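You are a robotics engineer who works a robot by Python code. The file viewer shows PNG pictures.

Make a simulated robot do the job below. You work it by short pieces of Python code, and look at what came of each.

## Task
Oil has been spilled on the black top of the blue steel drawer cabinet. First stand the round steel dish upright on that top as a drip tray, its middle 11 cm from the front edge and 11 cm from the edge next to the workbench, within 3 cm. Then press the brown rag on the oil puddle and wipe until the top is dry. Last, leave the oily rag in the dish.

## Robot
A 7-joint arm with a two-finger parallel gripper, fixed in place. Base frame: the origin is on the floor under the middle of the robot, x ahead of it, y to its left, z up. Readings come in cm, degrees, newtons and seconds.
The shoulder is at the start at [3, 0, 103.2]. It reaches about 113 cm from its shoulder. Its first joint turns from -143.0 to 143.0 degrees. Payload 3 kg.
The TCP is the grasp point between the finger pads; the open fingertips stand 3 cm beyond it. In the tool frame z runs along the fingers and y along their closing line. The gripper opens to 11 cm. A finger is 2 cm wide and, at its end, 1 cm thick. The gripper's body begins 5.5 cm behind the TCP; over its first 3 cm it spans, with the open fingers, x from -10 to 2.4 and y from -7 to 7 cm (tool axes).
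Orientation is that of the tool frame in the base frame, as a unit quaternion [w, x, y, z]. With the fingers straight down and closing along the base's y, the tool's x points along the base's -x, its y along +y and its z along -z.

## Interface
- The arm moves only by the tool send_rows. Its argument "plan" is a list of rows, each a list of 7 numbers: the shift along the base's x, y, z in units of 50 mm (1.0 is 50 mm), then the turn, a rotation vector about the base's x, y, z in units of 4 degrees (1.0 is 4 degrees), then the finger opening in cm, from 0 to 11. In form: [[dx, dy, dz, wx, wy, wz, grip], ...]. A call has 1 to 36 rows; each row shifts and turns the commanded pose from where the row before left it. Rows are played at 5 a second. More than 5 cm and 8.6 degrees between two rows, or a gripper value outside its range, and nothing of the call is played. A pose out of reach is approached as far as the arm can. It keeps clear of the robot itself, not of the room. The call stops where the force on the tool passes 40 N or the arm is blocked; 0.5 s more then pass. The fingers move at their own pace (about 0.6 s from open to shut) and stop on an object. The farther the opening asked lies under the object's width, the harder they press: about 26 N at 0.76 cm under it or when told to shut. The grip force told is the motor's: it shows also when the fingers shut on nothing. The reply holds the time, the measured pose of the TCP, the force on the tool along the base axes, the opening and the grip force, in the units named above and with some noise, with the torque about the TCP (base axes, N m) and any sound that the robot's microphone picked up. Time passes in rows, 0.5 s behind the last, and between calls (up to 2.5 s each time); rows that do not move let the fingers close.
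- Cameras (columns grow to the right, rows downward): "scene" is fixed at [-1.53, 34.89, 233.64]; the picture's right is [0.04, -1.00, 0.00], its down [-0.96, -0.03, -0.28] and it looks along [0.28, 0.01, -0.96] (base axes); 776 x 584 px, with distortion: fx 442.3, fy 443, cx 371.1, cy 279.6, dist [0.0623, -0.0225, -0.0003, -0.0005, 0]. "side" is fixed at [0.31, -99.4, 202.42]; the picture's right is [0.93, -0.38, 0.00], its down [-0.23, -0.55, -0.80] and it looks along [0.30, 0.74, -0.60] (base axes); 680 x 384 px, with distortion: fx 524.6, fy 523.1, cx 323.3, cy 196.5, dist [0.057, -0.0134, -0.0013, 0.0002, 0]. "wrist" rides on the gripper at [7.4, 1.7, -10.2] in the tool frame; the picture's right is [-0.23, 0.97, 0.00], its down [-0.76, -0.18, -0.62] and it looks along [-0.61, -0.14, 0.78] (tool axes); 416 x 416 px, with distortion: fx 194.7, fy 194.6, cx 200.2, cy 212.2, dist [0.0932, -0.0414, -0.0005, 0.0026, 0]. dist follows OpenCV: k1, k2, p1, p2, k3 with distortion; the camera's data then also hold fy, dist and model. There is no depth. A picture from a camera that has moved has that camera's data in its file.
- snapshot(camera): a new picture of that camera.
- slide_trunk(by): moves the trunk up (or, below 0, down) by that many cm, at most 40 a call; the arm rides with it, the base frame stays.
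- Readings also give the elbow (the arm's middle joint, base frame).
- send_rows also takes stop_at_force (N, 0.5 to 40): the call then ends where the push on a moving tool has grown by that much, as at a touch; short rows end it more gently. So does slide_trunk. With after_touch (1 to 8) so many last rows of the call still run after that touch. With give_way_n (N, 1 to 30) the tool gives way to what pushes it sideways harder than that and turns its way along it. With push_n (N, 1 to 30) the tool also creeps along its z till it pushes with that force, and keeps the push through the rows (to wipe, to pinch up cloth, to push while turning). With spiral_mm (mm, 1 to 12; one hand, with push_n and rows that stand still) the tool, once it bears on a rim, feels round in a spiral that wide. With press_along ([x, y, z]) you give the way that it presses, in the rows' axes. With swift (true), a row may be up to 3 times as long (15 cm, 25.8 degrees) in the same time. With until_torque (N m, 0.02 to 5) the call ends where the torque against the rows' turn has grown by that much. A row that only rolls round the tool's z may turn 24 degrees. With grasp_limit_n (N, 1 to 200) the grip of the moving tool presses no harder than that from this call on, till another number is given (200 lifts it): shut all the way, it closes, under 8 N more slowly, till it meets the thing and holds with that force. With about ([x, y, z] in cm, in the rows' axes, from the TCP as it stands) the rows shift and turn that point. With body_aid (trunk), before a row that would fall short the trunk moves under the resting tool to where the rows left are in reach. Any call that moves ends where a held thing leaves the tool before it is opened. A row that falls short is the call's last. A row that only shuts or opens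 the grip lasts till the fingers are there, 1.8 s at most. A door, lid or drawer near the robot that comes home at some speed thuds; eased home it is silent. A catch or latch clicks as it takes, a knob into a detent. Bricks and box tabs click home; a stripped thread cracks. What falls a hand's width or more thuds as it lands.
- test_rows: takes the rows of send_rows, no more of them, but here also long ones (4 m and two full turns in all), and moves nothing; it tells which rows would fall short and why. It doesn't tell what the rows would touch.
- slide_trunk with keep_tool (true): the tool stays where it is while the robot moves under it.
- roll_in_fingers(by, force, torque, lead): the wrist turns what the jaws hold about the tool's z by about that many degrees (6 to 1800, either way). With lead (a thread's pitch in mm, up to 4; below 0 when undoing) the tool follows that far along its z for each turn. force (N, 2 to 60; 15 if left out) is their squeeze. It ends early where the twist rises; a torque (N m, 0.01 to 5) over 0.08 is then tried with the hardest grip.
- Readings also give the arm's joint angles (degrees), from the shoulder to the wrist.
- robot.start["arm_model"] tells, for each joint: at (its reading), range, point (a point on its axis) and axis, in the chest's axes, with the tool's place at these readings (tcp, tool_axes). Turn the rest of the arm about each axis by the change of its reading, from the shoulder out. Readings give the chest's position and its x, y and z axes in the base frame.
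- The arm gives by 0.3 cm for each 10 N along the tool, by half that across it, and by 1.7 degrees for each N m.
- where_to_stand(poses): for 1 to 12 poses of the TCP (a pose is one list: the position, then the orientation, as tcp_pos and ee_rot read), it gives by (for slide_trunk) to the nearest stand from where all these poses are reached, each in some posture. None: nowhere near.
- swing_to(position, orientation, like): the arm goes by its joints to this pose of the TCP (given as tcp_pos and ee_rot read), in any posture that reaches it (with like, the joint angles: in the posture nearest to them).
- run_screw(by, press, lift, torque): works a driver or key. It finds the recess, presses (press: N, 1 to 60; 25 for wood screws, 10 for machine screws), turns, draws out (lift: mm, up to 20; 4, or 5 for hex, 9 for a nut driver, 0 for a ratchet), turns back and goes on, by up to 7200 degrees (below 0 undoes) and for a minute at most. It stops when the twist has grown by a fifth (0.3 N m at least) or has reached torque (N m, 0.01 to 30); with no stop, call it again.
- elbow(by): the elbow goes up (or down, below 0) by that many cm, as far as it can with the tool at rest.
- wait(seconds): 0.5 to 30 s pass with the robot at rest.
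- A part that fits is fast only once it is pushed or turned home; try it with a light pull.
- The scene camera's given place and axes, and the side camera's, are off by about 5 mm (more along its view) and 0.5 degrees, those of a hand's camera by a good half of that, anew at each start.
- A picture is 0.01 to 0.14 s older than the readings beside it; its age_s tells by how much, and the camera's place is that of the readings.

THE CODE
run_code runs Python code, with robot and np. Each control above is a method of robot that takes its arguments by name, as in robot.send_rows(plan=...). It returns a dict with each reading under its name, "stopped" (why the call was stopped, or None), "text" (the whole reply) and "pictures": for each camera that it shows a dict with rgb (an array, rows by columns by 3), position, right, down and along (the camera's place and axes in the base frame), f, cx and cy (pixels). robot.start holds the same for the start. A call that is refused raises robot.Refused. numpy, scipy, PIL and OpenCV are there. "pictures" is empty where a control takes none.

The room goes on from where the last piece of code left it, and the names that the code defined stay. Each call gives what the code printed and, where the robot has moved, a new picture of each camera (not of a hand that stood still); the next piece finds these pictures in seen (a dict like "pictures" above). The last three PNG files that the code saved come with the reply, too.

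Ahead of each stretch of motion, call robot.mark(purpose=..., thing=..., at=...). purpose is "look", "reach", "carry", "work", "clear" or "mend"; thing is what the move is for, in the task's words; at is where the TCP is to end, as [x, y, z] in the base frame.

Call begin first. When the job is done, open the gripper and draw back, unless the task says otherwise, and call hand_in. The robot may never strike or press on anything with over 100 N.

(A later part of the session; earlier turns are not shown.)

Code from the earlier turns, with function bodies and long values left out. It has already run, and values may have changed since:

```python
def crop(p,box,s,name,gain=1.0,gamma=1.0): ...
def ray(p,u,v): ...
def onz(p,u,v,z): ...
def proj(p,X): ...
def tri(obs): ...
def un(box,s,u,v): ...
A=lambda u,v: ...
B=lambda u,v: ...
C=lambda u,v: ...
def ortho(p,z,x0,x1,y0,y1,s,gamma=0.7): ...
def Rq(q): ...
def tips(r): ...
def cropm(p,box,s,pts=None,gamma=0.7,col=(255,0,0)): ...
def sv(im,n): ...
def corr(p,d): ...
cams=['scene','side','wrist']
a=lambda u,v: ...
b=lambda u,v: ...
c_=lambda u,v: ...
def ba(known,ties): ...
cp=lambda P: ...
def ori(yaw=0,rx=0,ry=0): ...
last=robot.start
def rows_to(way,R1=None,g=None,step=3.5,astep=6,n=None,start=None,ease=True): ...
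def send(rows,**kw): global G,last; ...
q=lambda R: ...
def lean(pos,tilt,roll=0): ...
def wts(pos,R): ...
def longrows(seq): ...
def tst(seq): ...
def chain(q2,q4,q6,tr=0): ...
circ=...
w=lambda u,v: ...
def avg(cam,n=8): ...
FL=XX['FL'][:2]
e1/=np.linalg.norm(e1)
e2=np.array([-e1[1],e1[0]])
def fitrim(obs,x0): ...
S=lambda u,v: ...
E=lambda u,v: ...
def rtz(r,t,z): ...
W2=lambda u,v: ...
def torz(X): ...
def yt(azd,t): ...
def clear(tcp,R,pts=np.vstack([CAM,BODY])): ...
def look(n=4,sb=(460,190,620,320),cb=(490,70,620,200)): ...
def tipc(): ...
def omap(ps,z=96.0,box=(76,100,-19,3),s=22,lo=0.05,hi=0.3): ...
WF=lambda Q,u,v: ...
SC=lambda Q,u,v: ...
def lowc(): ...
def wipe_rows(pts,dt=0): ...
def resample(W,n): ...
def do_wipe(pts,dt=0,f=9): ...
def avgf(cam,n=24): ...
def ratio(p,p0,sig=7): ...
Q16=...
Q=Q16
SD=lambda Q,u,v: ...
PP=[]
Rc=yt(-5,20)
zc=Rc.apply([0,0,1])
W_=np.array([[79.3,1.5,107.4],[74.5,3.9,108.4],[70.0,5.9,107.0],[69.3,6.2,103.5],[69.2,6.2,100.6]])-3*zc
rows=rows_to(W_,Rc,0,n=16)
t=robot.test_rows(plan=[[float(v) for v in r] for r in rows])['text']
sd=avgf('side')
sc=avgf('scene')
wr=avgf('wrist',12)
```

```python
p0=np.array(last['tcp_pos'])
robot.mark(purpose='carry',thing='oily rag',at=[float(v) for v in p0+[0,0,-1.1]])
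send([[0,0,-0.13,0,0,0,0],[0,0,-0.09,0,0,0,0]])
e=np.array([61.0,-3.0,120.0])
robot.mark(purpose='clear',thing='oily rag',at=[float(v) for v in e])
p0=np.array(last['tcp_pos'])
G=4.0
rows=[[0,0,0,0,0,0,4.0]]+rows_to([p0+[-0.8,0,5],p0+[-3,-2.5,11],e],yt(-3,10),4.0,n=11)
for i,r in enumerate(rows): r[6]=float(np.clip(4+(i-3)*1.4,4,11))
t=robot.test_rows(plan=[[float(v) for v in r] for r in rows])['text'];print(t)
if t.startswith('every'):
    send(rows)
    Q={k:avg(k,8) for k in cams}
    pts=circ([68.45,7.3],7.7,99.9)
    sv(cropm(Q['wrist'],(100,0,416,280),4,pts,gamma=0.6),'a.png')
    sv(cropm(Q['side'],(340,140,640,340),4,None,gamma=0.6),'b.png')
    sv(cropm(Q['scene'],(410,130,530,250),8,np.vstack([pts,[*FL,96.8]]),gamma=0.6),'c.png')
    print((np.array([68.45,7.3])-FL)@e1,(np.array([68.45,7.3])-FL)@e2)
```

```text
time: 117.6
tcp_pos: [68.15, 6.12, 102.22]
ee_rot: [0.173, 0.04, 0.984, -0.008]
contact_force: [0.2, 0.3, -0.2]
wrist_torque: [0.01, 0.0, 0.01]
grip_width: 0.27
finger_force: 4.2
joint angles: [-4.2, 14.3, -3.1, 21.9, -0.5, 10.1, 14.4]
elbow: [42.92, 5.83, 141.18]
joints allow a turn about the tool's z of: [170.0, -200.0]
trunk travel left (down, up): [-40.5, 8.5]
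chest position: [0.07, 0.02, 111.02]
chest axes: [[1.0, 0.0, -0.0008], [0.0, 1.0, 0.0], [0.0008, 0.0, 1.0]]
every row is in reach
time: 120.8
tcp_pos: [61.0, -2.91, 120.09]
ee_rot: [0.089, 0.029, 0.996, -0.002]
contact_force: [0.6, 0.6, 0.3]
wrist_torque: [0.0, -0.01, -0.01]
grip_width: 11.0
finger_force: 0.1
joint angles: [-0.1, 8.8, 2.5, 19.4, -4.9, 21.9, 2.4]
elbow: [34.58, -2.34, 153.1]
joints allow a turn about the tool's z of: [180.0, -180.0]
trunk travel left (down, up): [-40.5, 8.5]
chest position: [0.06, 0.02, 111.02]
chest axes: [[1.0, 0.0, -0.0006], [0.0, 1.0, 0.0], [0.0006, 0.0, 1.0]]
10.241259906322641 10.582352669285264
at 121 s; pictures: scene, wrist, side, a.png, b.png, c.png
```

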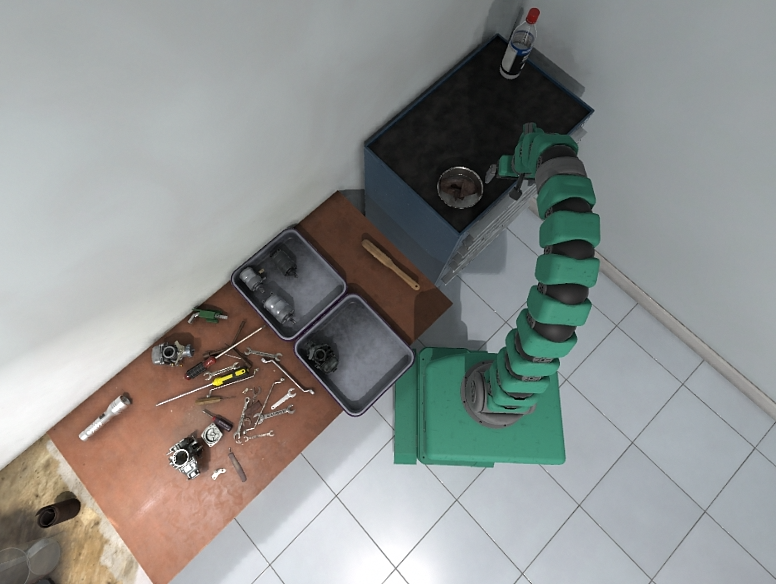

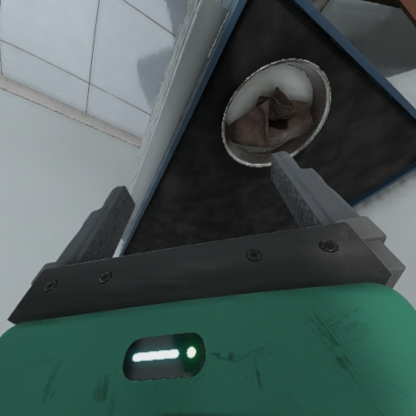

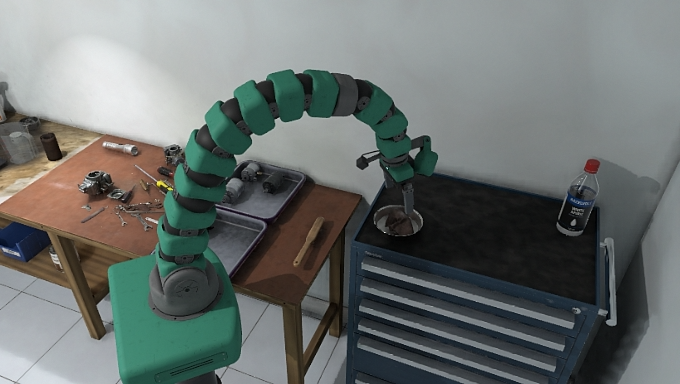

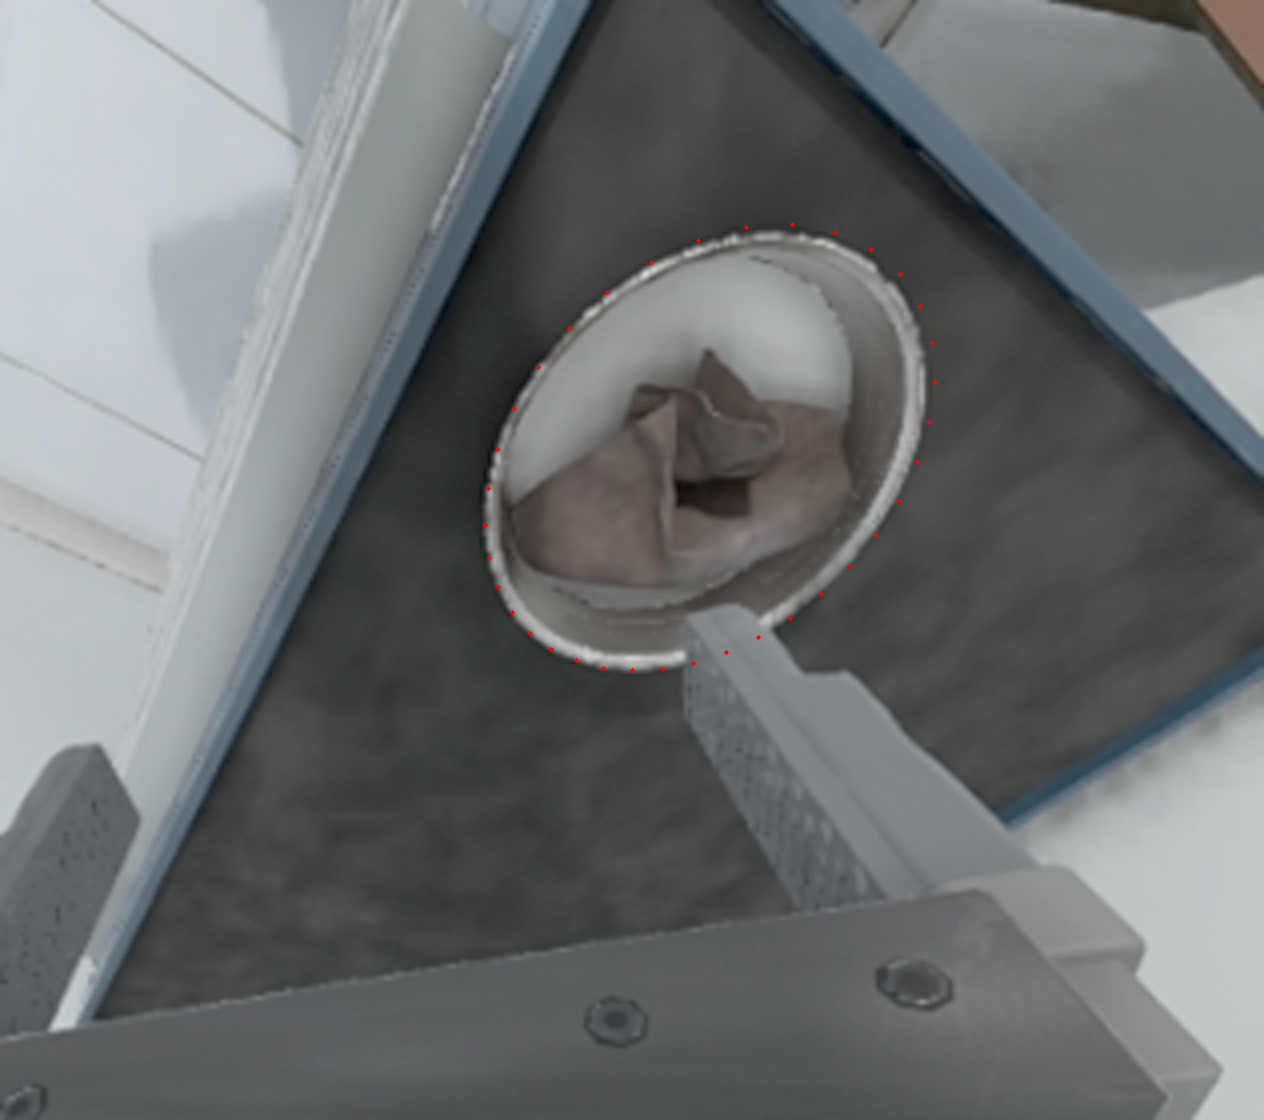

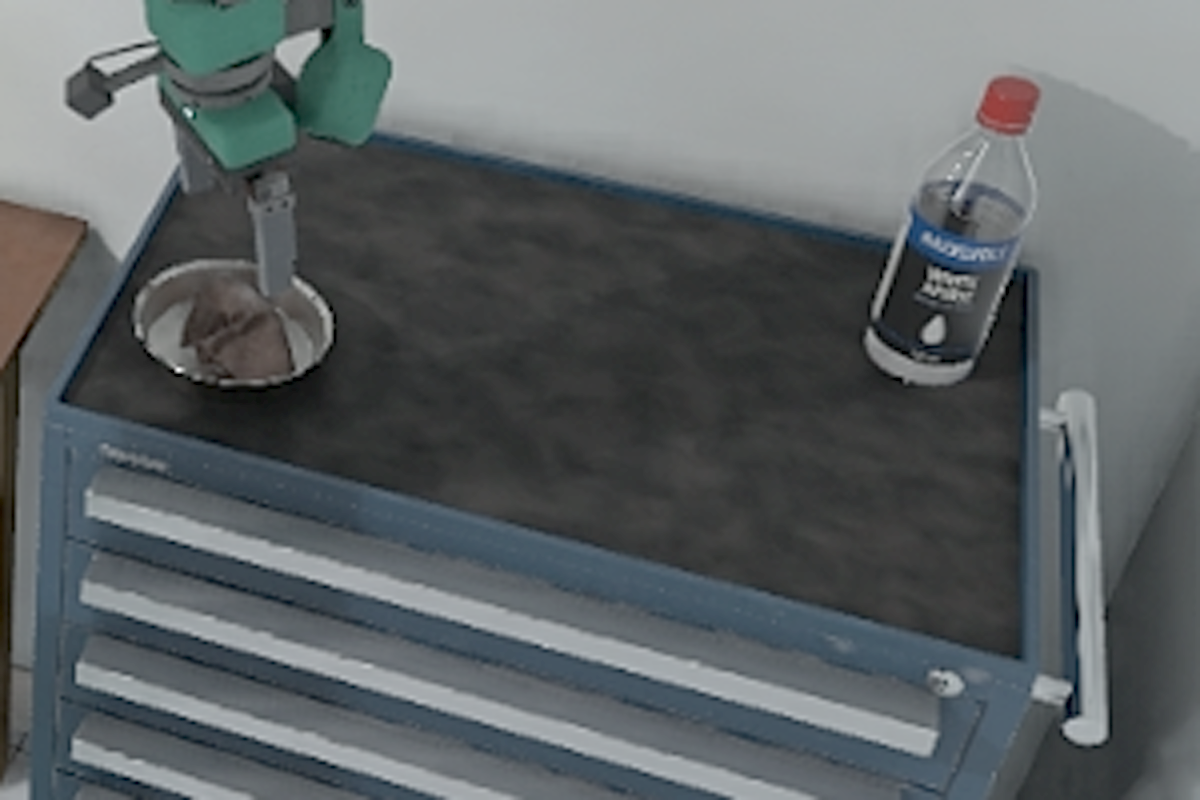

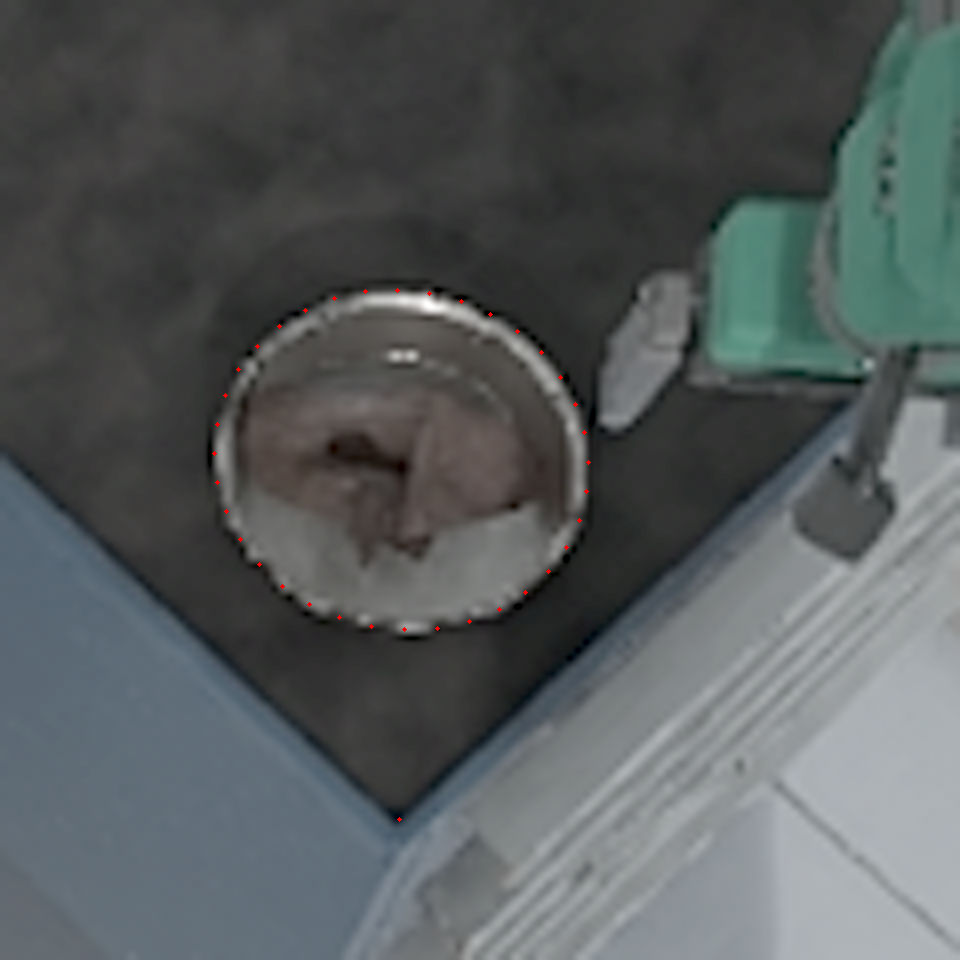

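Request:
hand_in()

```text
Handed in.
```

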